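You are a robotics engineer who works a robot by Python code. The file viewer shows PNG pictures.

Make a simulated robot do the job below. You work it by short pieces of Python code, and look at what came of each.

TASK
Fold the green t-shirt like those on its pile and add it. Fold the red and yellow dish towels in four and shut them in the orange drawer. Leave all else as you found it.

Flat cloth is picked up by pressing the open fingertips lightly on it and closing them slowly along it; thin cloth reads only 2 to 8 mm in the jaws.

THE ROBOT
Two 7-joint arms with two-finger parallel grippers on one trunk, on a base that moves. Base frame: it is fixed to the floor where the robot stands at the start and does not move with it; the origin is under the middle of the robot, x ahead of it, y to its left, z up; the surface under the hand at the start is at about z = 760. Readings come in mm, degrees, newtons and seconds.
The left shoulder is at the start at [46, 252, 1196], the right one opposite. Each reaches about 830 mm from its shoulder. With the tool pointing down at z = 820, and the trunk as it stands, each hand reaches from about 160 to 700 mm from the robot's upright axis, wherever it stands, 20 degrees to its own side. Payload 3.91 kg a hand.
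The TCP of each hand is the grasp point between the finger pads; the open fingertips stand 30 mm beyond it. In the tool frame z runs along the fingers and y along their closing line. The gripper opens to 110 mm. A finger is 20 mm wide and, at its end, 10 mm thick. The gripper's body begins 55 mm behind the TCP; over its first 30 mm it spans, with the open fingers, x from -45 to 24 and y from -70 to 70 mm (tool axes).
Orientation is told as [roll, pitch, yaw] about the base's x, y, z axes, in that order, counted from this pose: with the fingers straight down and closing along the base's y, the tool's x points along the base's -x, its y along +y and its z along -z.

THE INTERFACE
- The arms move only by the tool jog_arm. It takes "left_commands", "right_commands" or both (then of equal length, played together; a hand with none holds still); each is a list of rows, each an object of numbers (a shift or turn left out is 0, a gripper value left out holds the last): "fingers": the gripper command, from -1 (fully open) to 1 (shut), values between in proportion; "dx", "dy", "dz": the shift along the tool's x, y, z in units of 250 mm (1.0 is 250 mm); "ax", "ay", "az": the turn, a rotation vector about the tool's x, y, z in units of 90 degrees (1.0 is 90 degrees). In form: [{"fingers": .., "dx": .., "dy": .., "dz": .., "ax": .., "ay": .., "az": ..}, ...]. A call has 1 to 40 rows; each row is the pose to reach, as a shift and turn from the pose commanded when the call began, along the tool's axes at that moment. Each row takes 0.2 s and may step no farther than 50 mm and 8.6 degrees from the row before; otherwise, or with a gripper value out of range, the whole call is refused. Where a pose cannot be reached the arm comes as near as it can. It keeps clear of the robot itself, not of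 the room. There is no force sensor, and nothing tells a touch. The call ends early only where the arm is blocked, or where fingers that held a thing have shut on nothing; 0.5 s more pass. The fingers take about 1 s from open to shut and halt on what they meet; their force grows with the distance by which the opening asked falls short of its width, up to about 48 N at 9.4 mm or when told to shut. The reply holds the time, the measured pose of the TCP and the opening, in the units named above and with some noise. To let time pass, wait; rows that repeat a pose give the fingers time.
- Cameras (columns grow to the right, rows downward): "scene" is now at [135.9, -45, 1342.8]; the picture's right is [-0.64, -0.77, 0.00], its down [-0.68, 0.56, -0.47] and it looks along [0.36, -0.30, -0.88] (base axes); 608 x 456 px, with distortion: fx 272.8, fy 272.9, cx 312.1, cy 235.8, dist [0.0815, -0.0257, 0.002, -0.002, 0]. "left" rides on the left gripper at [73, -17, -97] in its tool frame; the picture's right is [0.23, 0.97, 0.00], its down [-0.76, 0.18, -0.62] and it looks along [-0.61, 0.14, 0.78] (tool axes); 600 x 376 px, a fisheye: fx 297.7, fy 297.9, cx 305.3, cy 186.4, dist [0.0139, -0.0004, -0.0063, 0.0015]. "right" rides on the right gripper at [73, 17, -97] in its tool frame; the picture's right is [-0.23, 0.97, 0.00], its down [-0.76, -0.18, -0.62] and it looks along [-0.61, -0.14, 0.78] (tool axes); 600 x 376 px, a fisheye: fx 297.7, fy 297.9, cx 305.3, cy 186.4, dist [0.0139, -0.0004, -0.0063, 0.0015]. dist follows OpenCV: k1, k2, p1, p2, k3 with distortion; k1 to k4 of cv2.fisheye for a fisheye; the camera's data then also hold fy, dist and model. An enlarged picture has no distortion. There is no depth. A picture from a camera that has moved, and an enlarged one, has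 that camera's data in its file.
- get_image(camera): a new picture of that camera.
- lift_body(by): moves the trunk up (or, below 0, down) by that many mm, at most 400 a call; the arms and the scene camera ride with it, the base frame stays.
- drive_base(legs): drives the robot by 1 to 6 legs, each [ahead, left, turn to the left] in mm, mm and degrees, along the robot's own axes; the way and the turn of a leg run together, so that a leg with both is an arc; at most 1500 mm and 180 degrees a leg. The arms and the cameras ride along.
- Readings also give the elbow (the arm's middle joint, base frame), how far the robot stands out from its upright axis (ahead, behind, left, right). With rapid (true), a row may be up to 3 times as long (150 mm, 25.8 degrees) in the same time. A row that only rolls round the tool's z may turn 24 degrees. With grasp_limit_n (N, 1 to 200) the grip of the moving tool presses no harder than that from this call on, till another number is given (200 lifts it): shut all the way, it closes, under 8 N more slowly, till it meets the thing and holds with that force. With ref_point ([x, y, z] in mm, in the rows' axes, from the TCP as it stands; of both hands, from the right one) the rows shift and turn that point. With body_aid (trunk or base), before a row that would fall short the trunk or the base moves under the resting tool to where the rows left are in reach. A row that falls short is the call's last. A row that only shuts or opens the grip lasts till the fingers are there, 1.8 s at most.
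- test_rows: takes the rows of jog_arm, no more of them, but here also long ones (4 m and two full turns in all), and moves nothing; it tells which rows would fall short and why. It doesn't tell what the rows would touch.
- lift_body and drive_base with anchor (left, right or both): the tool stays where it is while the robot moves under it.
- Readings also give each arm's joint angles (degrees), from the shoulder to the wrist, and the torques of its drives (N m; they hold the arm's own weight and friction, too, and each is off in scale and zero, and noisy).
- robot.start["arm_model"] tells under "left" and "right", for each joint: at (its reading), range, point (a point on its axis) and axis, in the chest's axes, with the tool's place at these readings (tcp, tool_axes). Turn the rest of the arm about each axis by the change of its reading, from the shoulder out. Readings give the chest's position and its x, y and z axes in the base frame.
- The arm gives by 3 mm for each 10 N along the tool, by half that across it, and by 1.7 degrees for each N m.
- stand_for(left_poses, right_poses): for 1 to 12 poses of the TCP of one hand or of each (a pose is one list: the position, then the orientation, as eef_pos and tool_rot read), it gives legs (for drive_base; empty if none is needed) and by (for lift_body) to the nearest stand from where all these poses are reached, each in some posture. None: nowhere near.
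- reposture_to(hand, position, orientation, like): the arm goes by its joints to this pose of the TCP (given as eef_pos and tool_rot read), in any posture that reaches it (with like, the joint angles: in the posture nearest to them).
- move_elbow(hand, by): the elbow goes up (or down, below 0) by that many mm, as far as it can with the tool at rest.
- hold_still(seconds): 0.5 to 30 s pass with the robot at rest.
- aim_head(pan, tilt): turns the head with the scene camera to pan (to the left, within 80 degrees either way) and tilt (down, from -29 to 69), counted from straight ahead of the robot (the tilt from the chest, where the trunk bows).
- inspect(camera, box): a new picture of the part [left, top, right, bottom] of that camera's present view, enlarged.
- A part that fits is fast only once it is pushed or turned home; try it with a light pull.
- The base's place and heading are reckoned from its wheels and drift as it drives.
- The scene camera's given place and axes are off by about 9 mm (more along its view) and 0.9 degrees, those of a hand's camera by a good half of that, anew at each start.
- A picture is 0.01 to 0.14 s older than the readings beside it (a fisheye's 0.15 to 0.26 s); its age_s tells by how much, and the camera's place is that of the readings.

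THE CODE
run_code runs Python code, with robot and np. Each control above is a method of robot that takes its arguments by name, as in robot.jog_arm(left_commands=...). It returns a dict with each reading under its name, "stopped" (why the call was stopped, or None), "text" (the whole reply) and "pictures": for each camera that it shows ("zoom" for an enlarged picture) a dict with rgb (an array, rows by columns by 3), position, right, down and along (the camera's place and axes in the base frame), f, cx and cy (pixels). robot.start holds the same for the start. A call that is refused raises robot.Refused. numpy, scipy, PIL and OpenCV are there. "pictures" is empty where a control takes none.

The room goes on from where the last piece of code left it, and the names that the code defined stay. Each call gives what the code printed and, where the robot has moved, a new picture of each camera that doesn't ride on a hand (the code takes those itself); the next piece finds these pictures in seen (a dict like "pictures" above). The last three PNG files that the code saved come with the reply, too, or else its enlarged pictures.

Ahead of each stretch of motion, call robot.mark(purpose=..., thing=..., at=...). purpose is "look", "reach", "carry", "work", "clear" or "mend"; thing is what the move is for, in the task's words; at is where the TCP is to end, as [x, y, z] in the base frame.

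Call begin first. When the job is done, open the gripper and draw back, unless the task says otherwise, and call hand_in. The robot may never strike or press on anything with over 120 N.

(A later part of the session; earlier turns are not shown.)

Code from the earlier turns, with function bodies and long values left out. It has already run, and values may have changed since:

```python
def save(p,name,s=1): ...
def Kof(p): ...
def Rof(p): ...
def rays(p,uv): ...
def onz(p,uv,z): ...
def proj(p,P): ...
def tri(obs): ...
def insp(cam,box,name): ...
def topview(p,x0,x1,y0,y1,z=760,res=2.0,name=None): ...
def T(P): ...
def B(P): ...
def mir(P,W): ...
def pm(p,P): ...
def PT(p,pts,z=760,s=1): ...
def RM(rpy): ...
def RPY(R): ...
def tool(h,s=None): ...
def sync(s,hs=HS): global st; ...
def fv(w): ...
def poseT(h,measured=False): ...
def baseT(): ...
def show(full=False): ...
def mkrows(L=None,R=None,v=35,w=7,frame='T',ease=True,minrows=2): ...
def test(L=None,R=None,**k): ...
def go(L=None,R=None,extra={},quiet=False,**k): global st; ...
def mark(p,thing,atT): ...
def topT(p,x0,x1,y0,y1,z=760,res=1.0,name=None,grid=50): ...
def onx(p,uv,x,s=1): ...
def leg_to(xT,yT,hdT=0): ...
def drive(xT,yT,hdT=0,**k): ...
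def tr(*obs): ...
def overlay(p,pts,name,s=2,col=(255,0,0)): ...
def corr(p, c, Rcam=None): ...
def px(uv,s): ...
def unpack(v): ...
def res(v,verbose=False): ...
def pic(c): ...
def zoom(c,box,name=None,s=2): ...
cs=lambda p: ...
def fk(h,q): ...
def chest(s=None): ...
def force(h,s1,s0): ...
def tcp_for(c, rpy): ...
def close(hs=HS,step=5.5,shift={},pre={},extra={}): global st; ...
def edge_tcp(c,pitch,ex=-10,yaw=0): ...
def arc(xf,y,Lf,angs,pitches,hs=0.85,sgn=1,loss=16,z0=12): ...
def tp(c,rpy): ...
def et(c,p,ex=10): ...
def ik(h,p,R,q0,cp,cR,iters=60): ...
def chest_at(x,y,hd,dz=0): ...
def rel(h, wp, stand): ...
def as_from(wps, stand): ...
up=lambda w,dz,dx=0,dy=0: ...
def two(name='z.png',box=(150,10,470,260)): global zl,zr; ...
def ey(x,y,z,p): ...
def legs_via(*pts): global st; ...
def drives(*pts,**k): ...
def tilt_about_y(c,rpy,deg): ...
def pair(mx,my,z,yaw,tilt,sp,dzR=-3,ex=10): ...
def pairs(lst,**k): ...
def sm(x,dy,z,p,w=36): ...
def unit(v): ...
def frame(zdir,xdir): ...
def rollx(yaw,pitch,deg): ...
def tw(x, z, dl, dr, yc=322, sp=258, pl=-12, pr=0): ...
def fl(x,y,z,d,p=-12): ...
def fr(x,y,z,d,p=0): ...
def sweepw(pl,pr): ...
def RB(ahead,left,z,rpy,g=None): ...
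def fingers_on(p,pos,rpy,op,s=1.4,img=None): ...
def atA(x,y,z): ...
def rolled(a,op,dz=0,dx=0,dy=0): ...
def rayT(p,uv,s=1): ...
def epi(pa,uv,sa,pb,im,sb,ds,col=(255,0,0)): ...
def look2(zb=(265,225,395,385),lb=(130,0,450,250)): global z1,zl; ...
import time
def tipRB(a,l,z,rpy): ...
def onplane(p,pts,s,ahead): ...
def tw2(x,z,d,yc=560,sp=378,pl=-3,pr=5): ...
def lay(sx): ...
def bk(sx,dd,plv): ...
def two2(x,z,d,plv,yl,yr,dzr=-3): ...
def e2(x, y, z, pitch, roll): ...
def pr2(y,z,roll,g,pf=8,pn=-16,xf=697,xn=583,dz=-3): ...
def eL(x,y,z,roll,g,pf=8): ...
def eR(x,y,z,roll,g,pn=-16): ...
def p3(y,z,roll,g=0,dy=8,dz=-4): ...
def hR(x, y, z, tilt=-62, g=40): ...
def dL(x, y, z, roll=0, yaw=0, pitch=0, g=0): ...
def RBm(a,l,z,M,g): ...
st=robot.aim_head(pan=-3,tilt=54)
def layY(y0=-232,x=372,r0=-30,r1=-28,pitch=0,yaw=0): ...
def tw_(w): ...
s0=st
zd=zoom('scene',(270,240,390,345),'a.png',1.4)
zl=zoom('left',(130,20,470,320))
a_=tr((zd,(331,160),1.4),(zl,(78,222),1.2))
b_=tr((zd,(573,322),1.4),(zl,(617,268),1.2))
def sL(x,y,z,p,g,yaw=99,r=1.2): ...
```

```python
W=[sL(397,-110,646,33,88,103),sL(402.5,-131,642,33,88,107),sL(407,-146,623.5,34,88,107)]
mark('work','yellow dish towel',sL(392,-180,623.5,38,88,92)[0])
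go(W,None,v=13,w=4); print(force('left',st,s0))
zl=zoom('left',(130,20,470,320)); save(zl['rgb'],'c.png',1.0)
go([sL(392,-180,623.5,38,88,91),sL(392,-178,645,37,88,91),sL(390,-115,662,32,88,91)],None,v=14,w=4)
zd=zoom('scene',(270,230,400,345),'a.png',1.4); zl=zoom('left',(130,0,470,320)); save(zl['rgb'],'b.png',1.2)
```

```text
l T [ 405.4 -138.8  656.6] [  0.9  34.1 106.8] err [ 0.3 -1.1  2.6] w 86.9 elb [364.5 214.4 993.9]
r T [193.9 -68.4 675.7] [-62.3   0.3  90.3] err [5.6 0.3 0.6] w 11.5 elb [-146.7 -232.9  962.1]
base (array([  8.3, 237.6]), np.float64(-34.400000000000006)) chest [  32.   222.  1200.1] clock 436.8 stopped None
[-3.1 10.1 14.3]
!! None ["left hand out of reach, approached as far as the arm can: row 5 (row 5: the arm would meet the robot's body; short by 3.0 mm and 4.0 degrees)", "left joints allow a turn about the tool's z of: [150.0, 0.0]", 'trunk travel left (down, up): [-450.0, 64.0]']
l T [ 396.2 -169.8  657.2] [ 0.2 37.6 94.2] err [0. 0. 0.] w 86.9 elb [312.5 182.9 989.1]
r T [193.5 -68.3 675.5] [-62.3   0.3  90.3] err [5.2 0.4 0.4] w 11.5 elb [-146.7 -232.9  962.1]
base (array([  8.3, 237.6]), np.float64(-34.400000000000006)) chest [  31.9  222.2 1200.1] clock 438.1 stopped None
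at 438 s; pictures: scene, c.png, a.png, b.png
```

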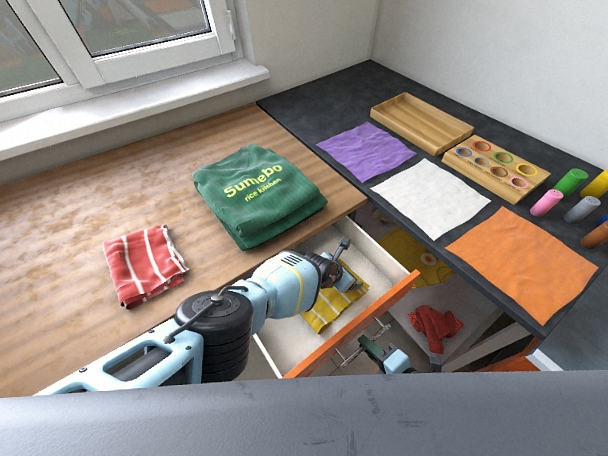

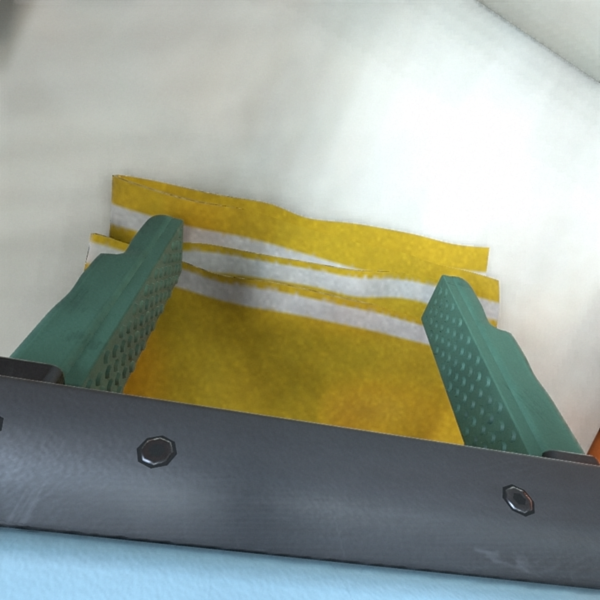

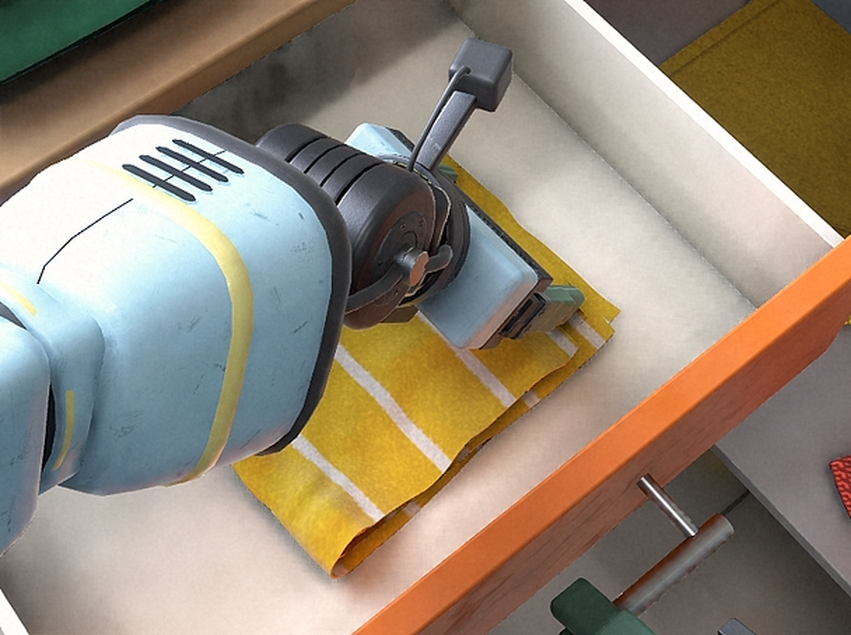

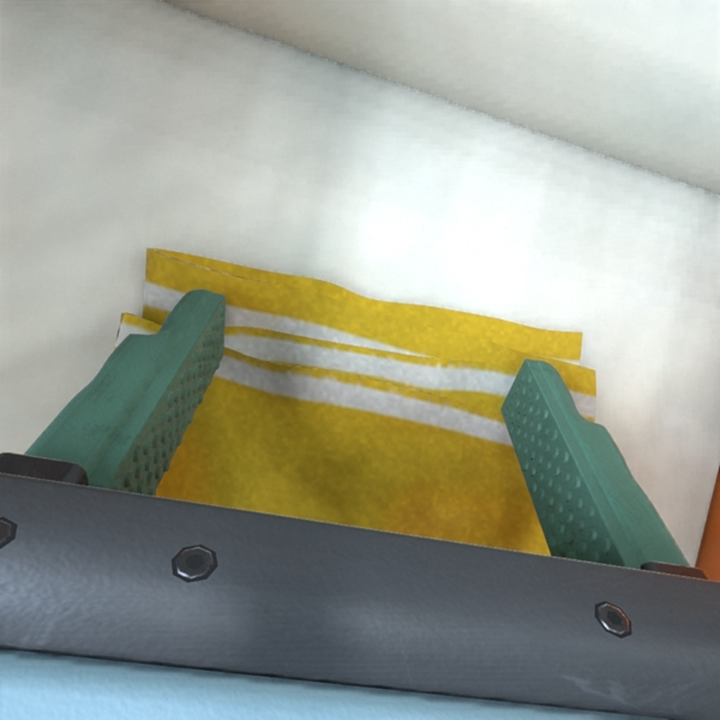

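```python
W=[sL(394,-168,648,36,88,94),sL(388,-85,650,30,88,95),sL(387,-72,624.5,30,88,95),sL(387,-113,624.5,32,88,91),sL(387,-108,660,31,88,91),sL(390,-20,790,18,70,115)]
r_=test(W,None,v=18,w=5)
if 'every row' in r_['text']:
    go(W[:3],None,v=22,w=5,quiet=True); go(W[3:4],None,v=13,w=5); go(W[4:],None,v=32,w=7)
    p=pic('scene'); zd=zoom('scene',(250,210,420,375)); topT(zd,240,540,-300,160,z=626,res=0.5,name='a.png'); zl=zoom('left',(130,0,470,320)); save(zl['rgb'],'b.png',1.2)
```

```text
22 rows: every row is in reach
l T [ 386.4 -103.5  655.6] [ 1.7 31.8 91.2] err [-1.1  2.1  0.4] w 86.9 elb [ 403.1  235.8 1009.9]
r T [193.3 -68.3 675.5] [-62.3   0.3  90.3] err [5.  0.4 0.4] w 11.5 elb [-146.7 -232.9  962.1]
base (array([  8.3, 237.6]), np.float64(-34.400000000000006)) chest [  32.1  221.9 1200. ] clock 441.3 stopped None
l T [390.8 -18.1 818.6] [  2.   17.5 114.9] err [ 0.2  1.9 -3. ] w 68.8 elb [ 491.2  297.4 1111.8]
r T [193.2 -68.3 675.5] [-62.4   0.3  90.3] err [4.9 0.3 0.4] w 11.5 elb [-147.  -231.6  961.8]
base (array([  8.3, 237.6]), np.float64(-34.400000000000006)) chest [  32.3  221.5 1200.5] clock 443.6 stopped None
at 444 s; pictures: scene, a.png, b.png
```

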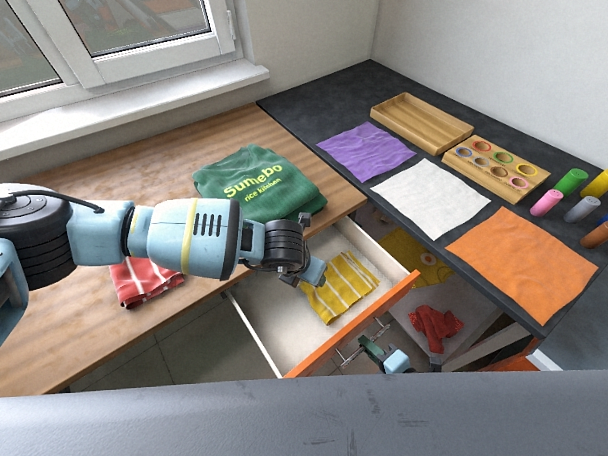

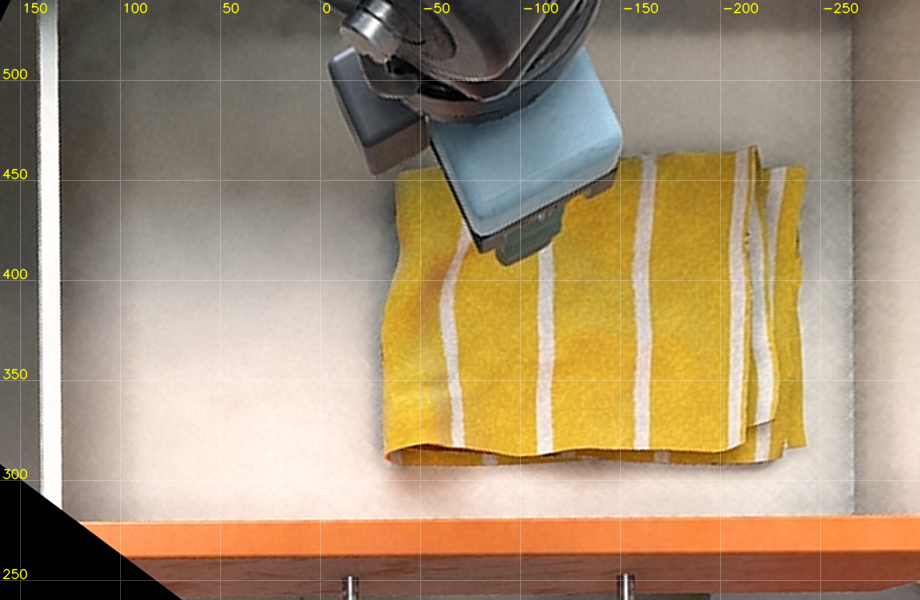

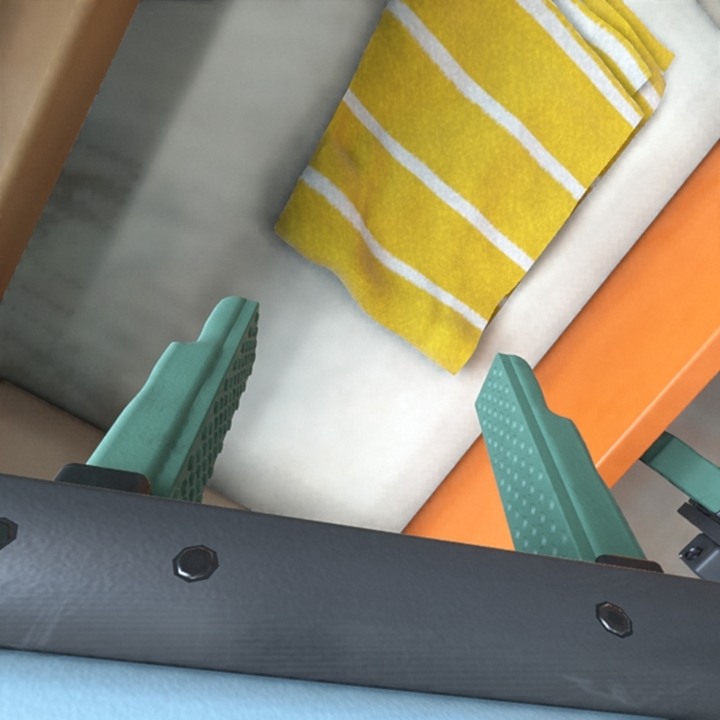

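```python
sync(st,['left'])
p=pic('scene')
W=[dL(440,130,890,-8,-40,0,56),dL(610,290,880,-4,-8,0,52),dL(686,318,818,-3.5,0,0,52)]
r_=test(W+[dL(686,318,764,-3.5,0,0,52)],None,v=42,w=8)
if 'every row' in r_['text']:
    mark('reach','red dish towel',dL(686,318,764,-3.5)[0])
    go(W,None,v=42,w=8)
    zl=zoom('left',(110,0,520,330)); save(zl['rgb'],'b.png',1.3)
    zd=zoom('scene',(80,205,220,320),'a.png',1.3)
```

```text
16 rows: every row is in reach
l T [686.2 319.8 848.4] [  3.1   0.  180. ] err [ 0.2 -0.1  0.5] w 53.8 elb [ 497.6  543.8 1158. ]
r T [193.1 -68.4 675.5] [-62.3   0.3  90.3] err [4.8 0.3 0.4] w 11.5 elb [-147.7 -232.8  960.9]
base (array([  8.3, 237.6]), np.float64(-34.400000000000006)) chest [  32.6  221.  1199.3] clock 446.9 stopped None
at 447 s; pictures: scene, b.png, a.png
```

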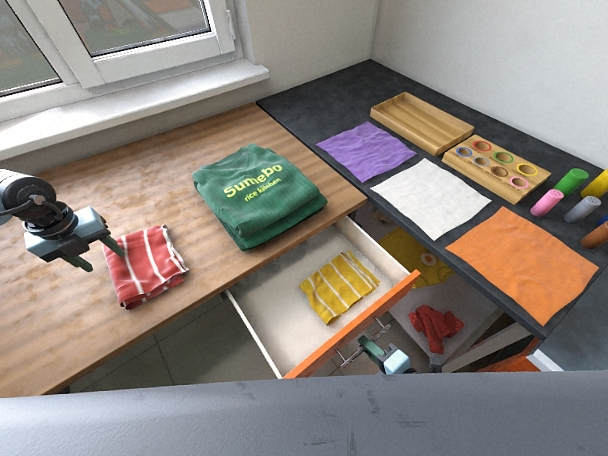

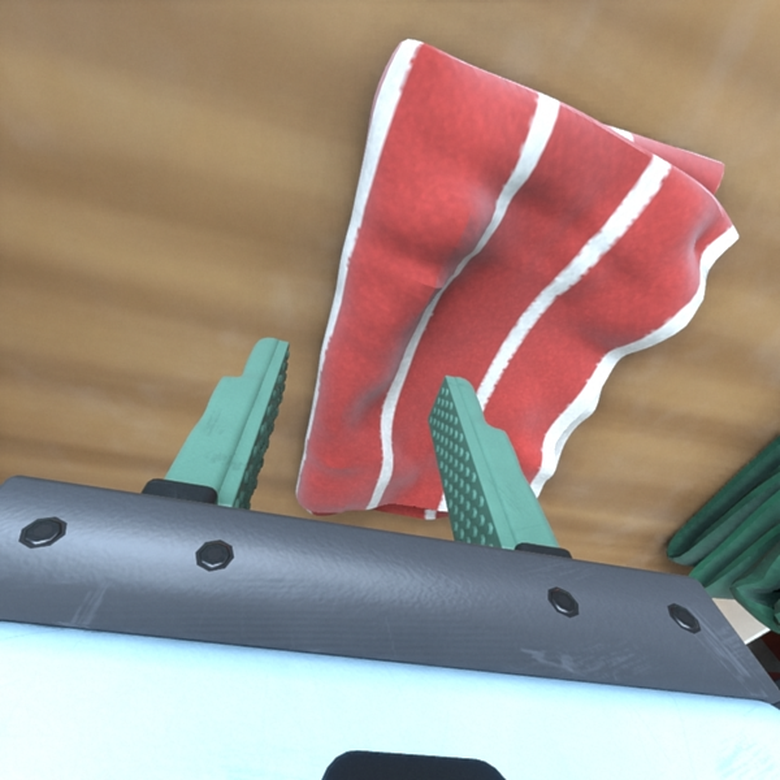

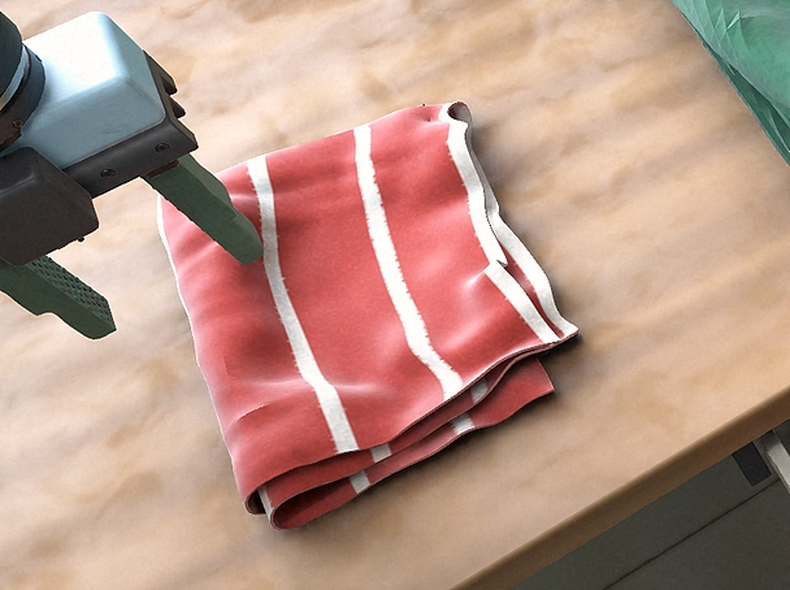

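```python
e_=PT(zl,[(398,48),(368,125),(348,230),(320,360),(297,490)],776,1.3); print(e_)
print(PT(zl,[(723,163),(738,236),(540,490)],768,1.3))
xm=686; ye=np.interp(xm,e_[::-1,0],e_[::-1,1]); yc=ye+6-26; print(ye)
L=[dL(xm,yc,786,-3.5,-2,0,52),dL(xm,yc,763.5,-3.5,-2,0,52)]
s0=st
go(L,None,v=13)
print(force('left',st,s0))
zl=zoom('left',(170,70,430,300)); save(zl['rgb'],'b.png',1.1)
```

```text
[[779.1 324.2 776. ]
 [759.5 328.8 776. ]
 [727.6 329.  776. ]
 [671.9 330.9 776. ]
 [584.5 330.9 776. ]]
[[778.1 195.7 768. ]
 [758.4 169.2 768. ]
 [603.  175.6 768. ]]
330.4097748840923
l T [686.5 312.  796.5] [  3.3   0.  178.3] err [ 0.4 -0.3  3.1] w 53.8 elb [ 502.3  522.4 1132.8]
r T [193.1 -68.3 675.5] [-62.3   0.3  90.3] err [4.8 0.4 0.4] w 11.5 elb [-146.7 -232.4  961.1]
base (array([  8.3, 237.6]), np.float64(-34.400000000000006)) chest [  32.1  221.1 1199.5] clock 448.6 stopped None
[ 0.3 -1.   5.8]
at 449 s; pictures: scene, b.png
```

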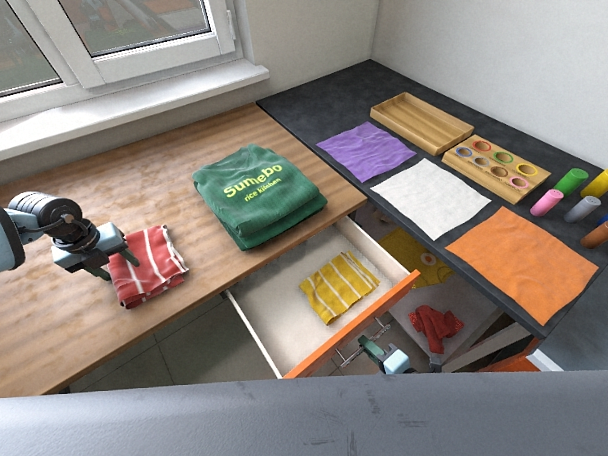

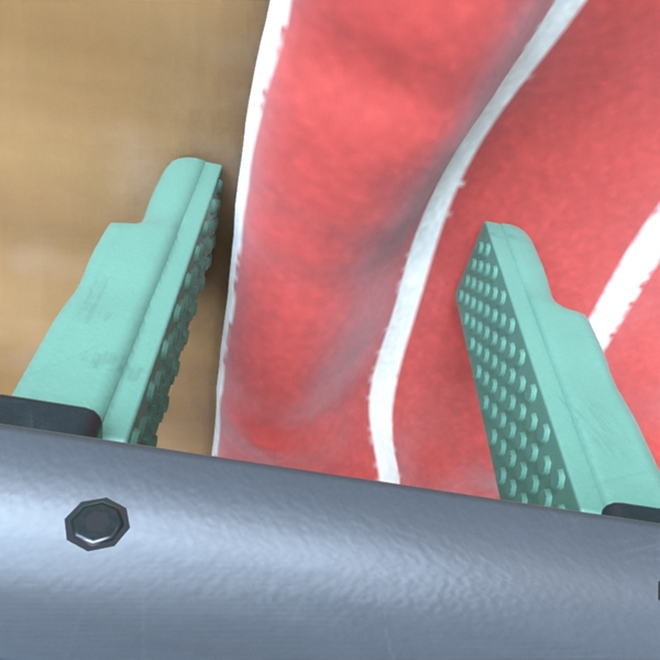

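```python
nin=np.array([-np.sin(np.radians(2)),-np.cos(np.radians(2)),0])
close(['left'],step=5.5,shift={'left':list(nin*19+[0,0,1.0])},pre={'left':[0,-1.5,-0.8]})
print(force('left',st,s0))
zl=zoom('left',(110,0,520,330)); save(zl['rgb'],'b.png',1.3)
zd=zoom('scene',(80,205,220,320),'a.png',1.3)
```

```text
l T [686.5 293.2 798. ] [  3.3   0.1 178.1] err [1.1 1.5 4.4] w 6.9 elb [ 505.4  509.5 1130.9]
r T [193.  -68.3 675.5] [-62.3   0.2  90.3] err [4.7 0.3 0.4] w 11.5 elb [-146.7 -232.4  961.1]
base (array([  8.3, 237.6]), np.float64(-34.400000000000006)) chest [  32.2  221.1 1199.3] clock 451.7 stopped None
[1.2 1.2 7. ]
at 452 s; pictures: scene, b.png, a.png
```

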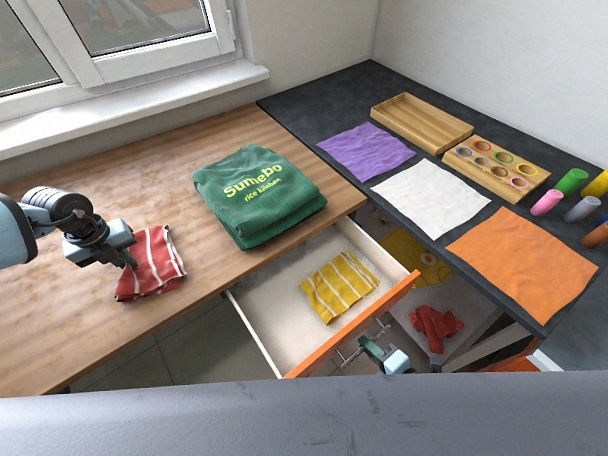

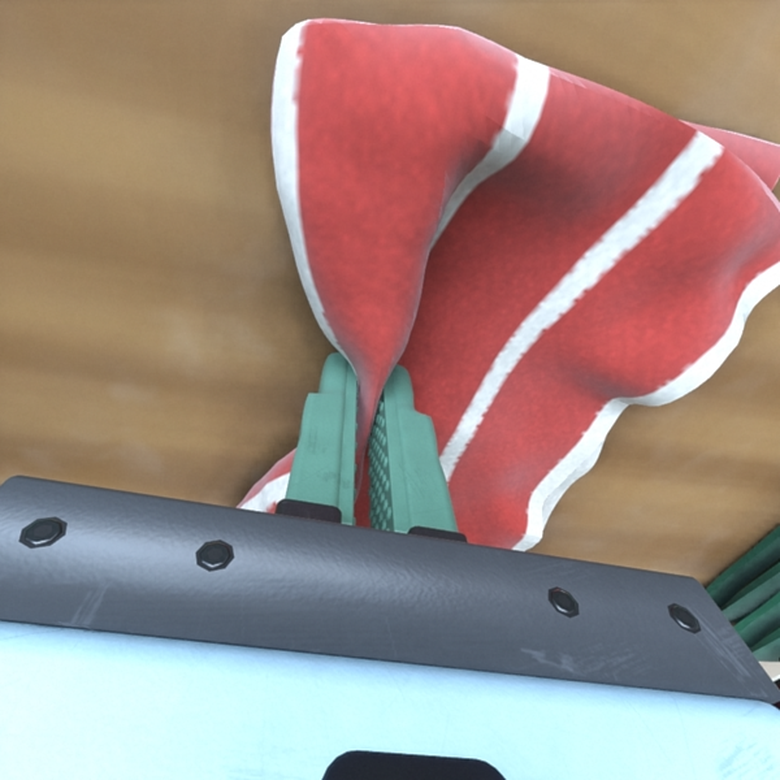

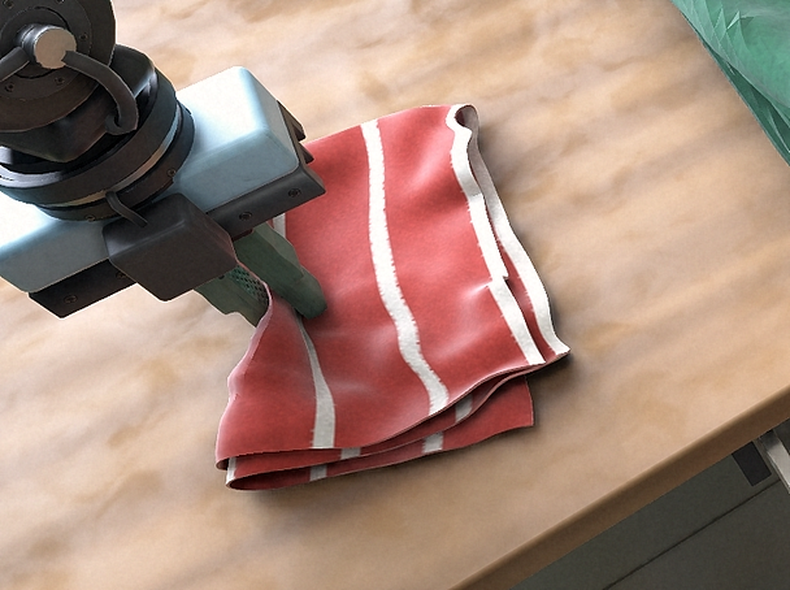

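```python
W=[dL(686,284,815,-6,-2),dL(682,256,890,-4,-1),dL(650,238,945,0,0),dL(500,195,950,-4,0),dL(402,80,915,-10,0),dL(395,15,835,-14,0)]
r_=test(W,None,v=28)
if 'every row' in r_['text']:
    mark('carry','red dish towel',dL(395,80,690,-14)[0])
    go(W,None,v=28); time.sleep(2.5)
    zl=zoom('left',(110,0,520,330)); save(zl['rgb'],'b.png',1.3)
    zd=zoom('scene',(220,210,400,375),'a.png',1.4)
```

```text
24 rows: every row is in reach
l T [395.1  21.4 864.3] [ 13.6  -0.1 179.9] err [ 0.1 -0.8  0.2] w 3.8 elb [ 510.7  339.5 1135. ]
r T [192.8 -68.3 675.8] [-62.2   0.3  90.3] err [4.5 0.4 0.7] w 11.5 elb [-147.7 -233.1  962.1]
base (array([  8.3, 237.6]), np.float64(-34.400000000000006)) chest [  32.6  221.1 1199.7] clock 457.0 stopped None
at 457 s; pictures: scene, b.png, a.png
```

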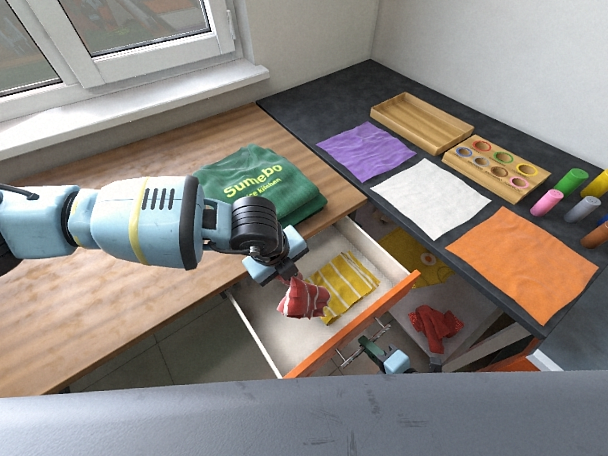

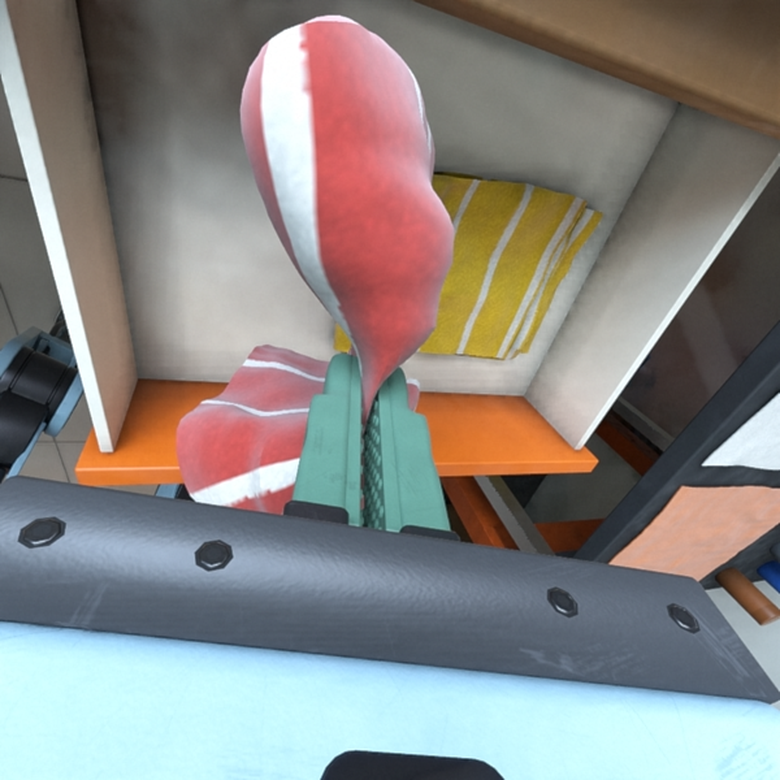

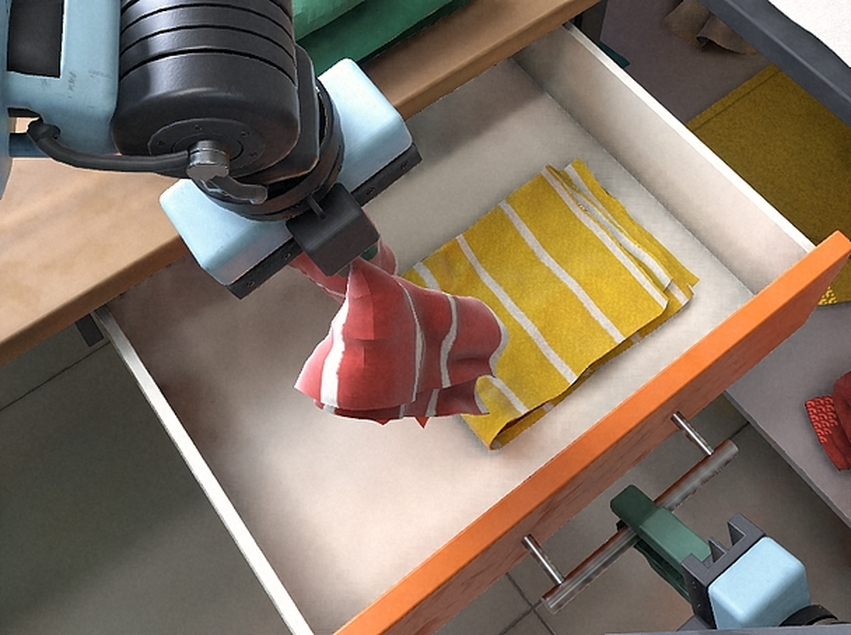

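```python
zd=zoom('scene',(262,255,342,330),'a.png',1.5); zl=zoom('left',(160,130,360,300)); save(zl['rgb'],'b.png',1.3)
pr=pic('right'); uv=proj(pr,B([[380,30,780]]))[0]; print(uv)
zr=zoom('right',(max(0,uv[0]-90),max(0,uv[1]-110),uv[0]+90,min(376,uv[1]+70))); save(zr['rgb'],'c.png',1.3)
```

```text
[158.2 218.5]
at 457 s; pictures: a.png, b.png, c.png
```

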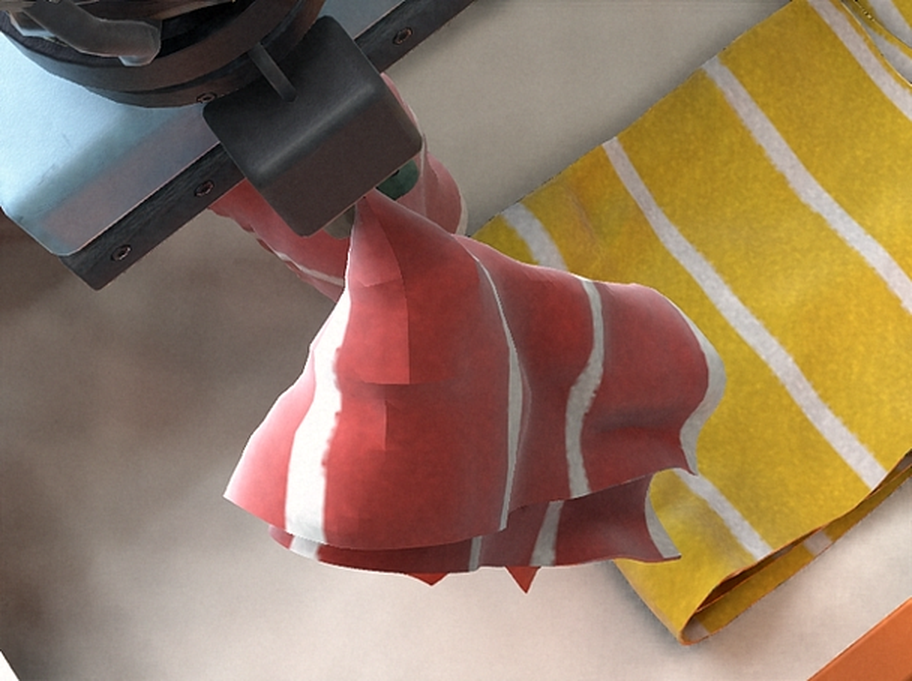

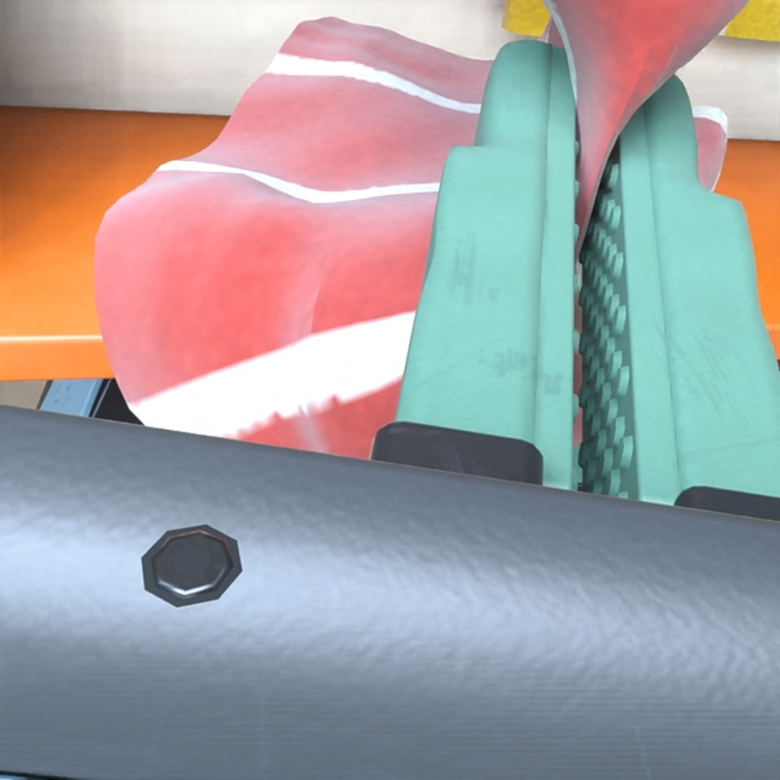

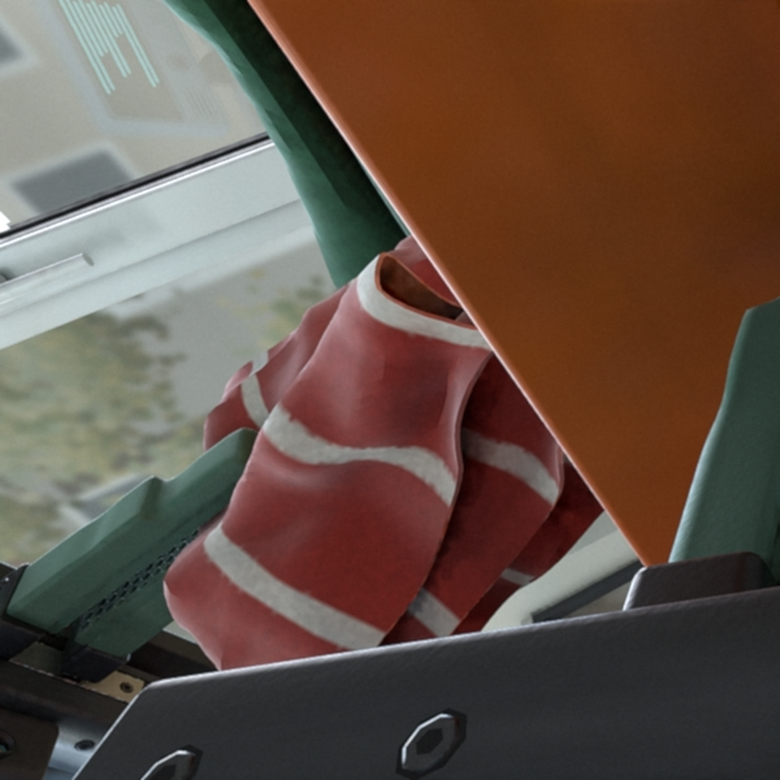

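```python
for n_,a_,b_ in (('top corner',(695,472),(492,350)),('stripe3 end',(578,497),(452,500)),('stripe2 end',(503,528),(382,638)),('end bend',(700,335),(378,258)),('2nd layer stripe3',(545,565),(555,495)),('2nd stripe2',(475,568),(447,630))):
    print(n_,tr((zd,a_,1.5),(zr,b_,1.3)))
print('under stripe',tr((zd,(226,493),1.5),(zl,(100,250),1.3)))
for zz in (690,720,750): print(zz,PT(zl,[(325,18)],zz,1.3),PT(zd,[(432,585),(525,592),(680,557)],zz,1.5).round())
zl2=zoom('left',(200,0,420,200)); save(zl2['rgb'],'a.png',1.2)
```

```text
top corner (array([314.7, -33.1, 744.8]), [1.1, 1.1])
stripe3 end (array([317.9,   3.1, 775.1]), [1.5, 1.5])
stripe2 end (array([312.1,  29.4, 808.6]), [1.4, 1.4])
end bend (array([339.7, -54.7, 759. ]), [0.2, 0.2])
2nd layer stripe3 (array([315.4,  14.9, 753.2]), [1.5, 1.5])
2nd stripe2 (array([312.2,  37.5, 795.8]), [1.5, 1.5])
under stripe (array([355.5,  76.7, 815.7]), [1.3, 1.3])
690 [[335.   36.3 690. ]] [[349.  28. 690.]
 [332.   9. 690.]
 [314. -31. 690.]]
720 [[350.4  38.7 720. ]] [[339.  33. 720.]
 [323.  15. 720.]
 [306. -23. 720.]]
750 [[365.8  41.2 750. ]] [[330.  39. 750.]
 [315.  21. 750.]
 [299. -16. 750.]]
at 457 s; pictures: a.png
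```

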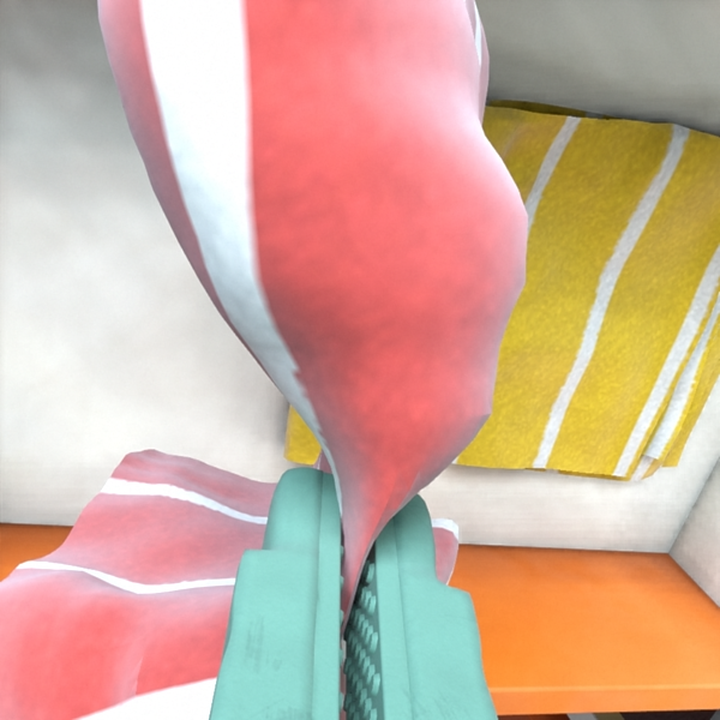

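```python
W=[dL(396,-10,795,-16),dL(396,-10,768,-16),dL(396,20,748,-16),dL(396,55,719,-15),dL(396,80,692,-13)]
r_=test(W,None,v=16)
if 'every row' in r_['text']:
    go(W,None,v=16); time.sleep(1.5)
    zl=zoom('left',(110,0,520,330)); save(zl['rgb'],'b.png',1.3)
    zd=zoom('scene',(220,230,380,375),'a.png',1.4)
```

```text
14 rows: every row is in reach
l T [396.2  87.3 720.8] [ 13.   -0.1 180. ] err [ 0.2  0.5 -0.4] w 3.8 elb [ 495.2  376.  1064.1]
r T [192.7 -68.3 675.7] [-62.3   0.2  90.3] err [4.4 0.3 0.6] w 11.5 elb [-147.7 -233.1  962.1]
base (array([  8.3, 237.6]), np.float64(-34.400000000000006)) chest [  32.5  221.1 1199.8] clock 460.6 stopped None
at 461 s; pictures: scene, b.png, a.png
```

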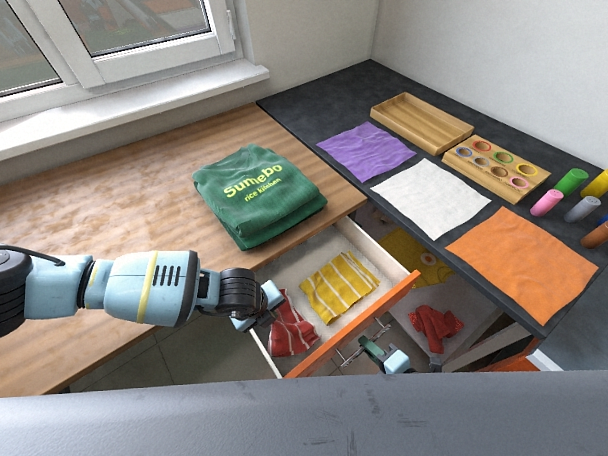

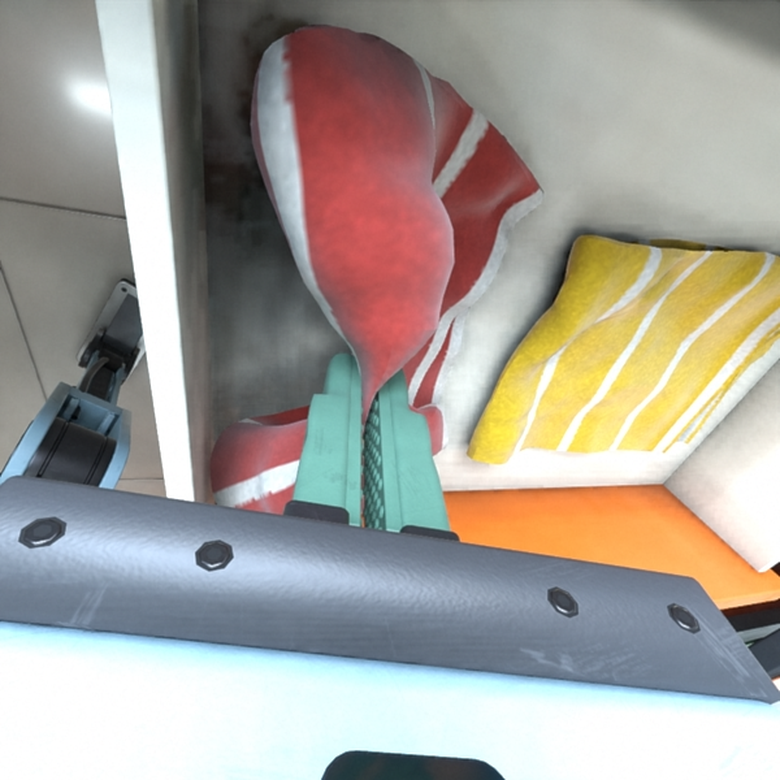

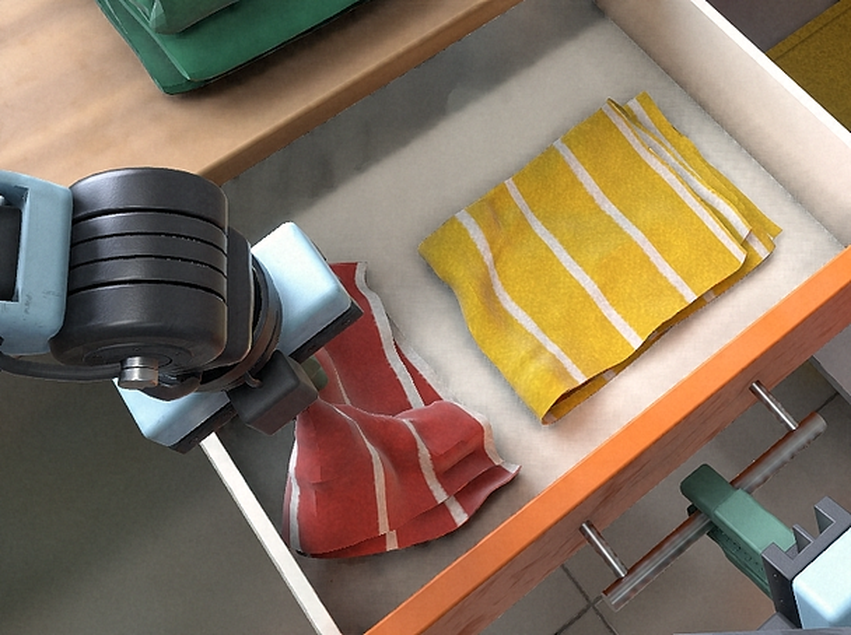

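```python
go([dL(396,56,672,-13)],None,v=11)
zl=zoom('left',(110,0,520,330)); save(zl['rgb'],'c.png',1.0)
mark('clear','red dish towel',dL(396,60,740,-10)[0])
go([dL(396,60,675,-12,g=40),dL(396,64,700,-11,g=44),dL(392,66,765,-10,g=44)],None,v=16)
time.sleep(1.5)
zl=zoom('left',(110,0,520,330)); save(zl['rgb'],'b.png',1.3)
zd=zoom('scene',(220,230,380,375),'a.png',1.4)
```

```text
l T [395.9  62.9 701.4] [ 12.9  -0.1 180. ] err [-0.1  0.1  0.2] w 3.8 elb [ 484.5  352.5 1048.9]
r T [192.7 -68.3 675.8] [-62.3   0.3  90.3] err [4.4 0.3 0.7] w 11.5 elb [-147.7 -233.1  962.1]
base (array([  8.3, 237.6]), np.float64(-34.400000000000006)) chest [  32.5  221.1 1199.8] clock 461.9 stopped None
l T [391.9  71.9 794.5] [  9.9   0.1 179.9] err [-0.1  0.7 -0. ] w 44.8 elb [ 508.6  362.2 1104.9]
r T [192.6 -68.4 675.8] [-62.3   0.3  90.3] err [4.3 0.3 0.7] w 11.5 elb [-147.5 -233.1  960.7]
base (array([  8.3, 237.6]), np.float64(-34.400000000000006)) chest [  32.7  220.9 1199.1] clock 464.1 stopped None
at 464 s; pictures: scene, c.png, b.png, a.png
```

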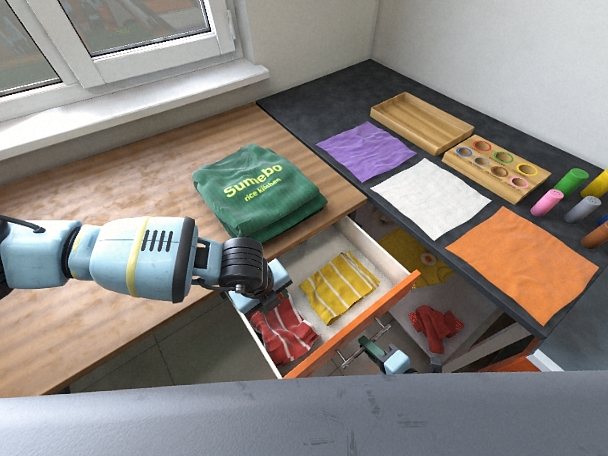

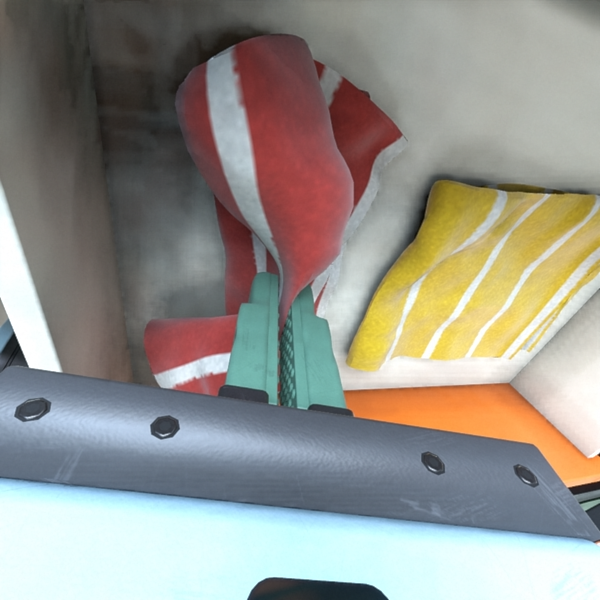

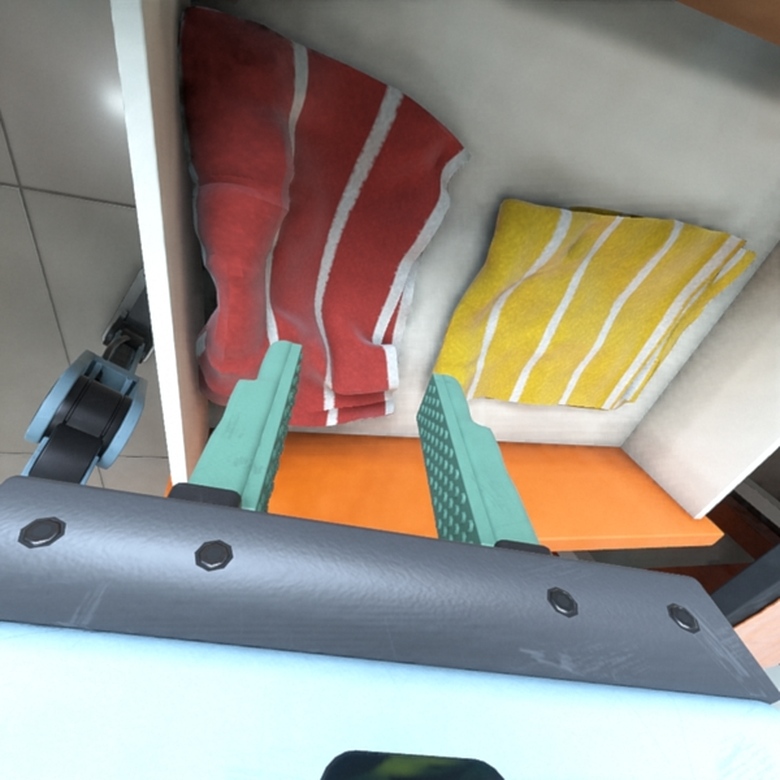

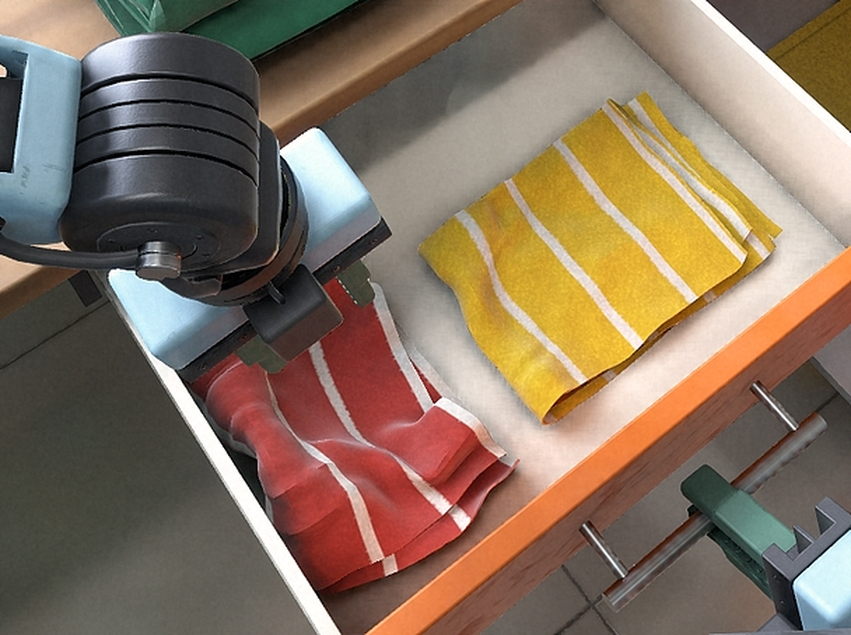

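```python
zd=zoom('scene',(240,285,330,375),'a.png',1.5); zl=zoom('left',(180,130,380,290)); save(zl['rgb'],'b.png',1.3)
topT(zd,240,520,-100,160,z=630,res=0.35,name='c.png')
```

```text
at 464 s; pictures: a.png, b.png, c.png
```

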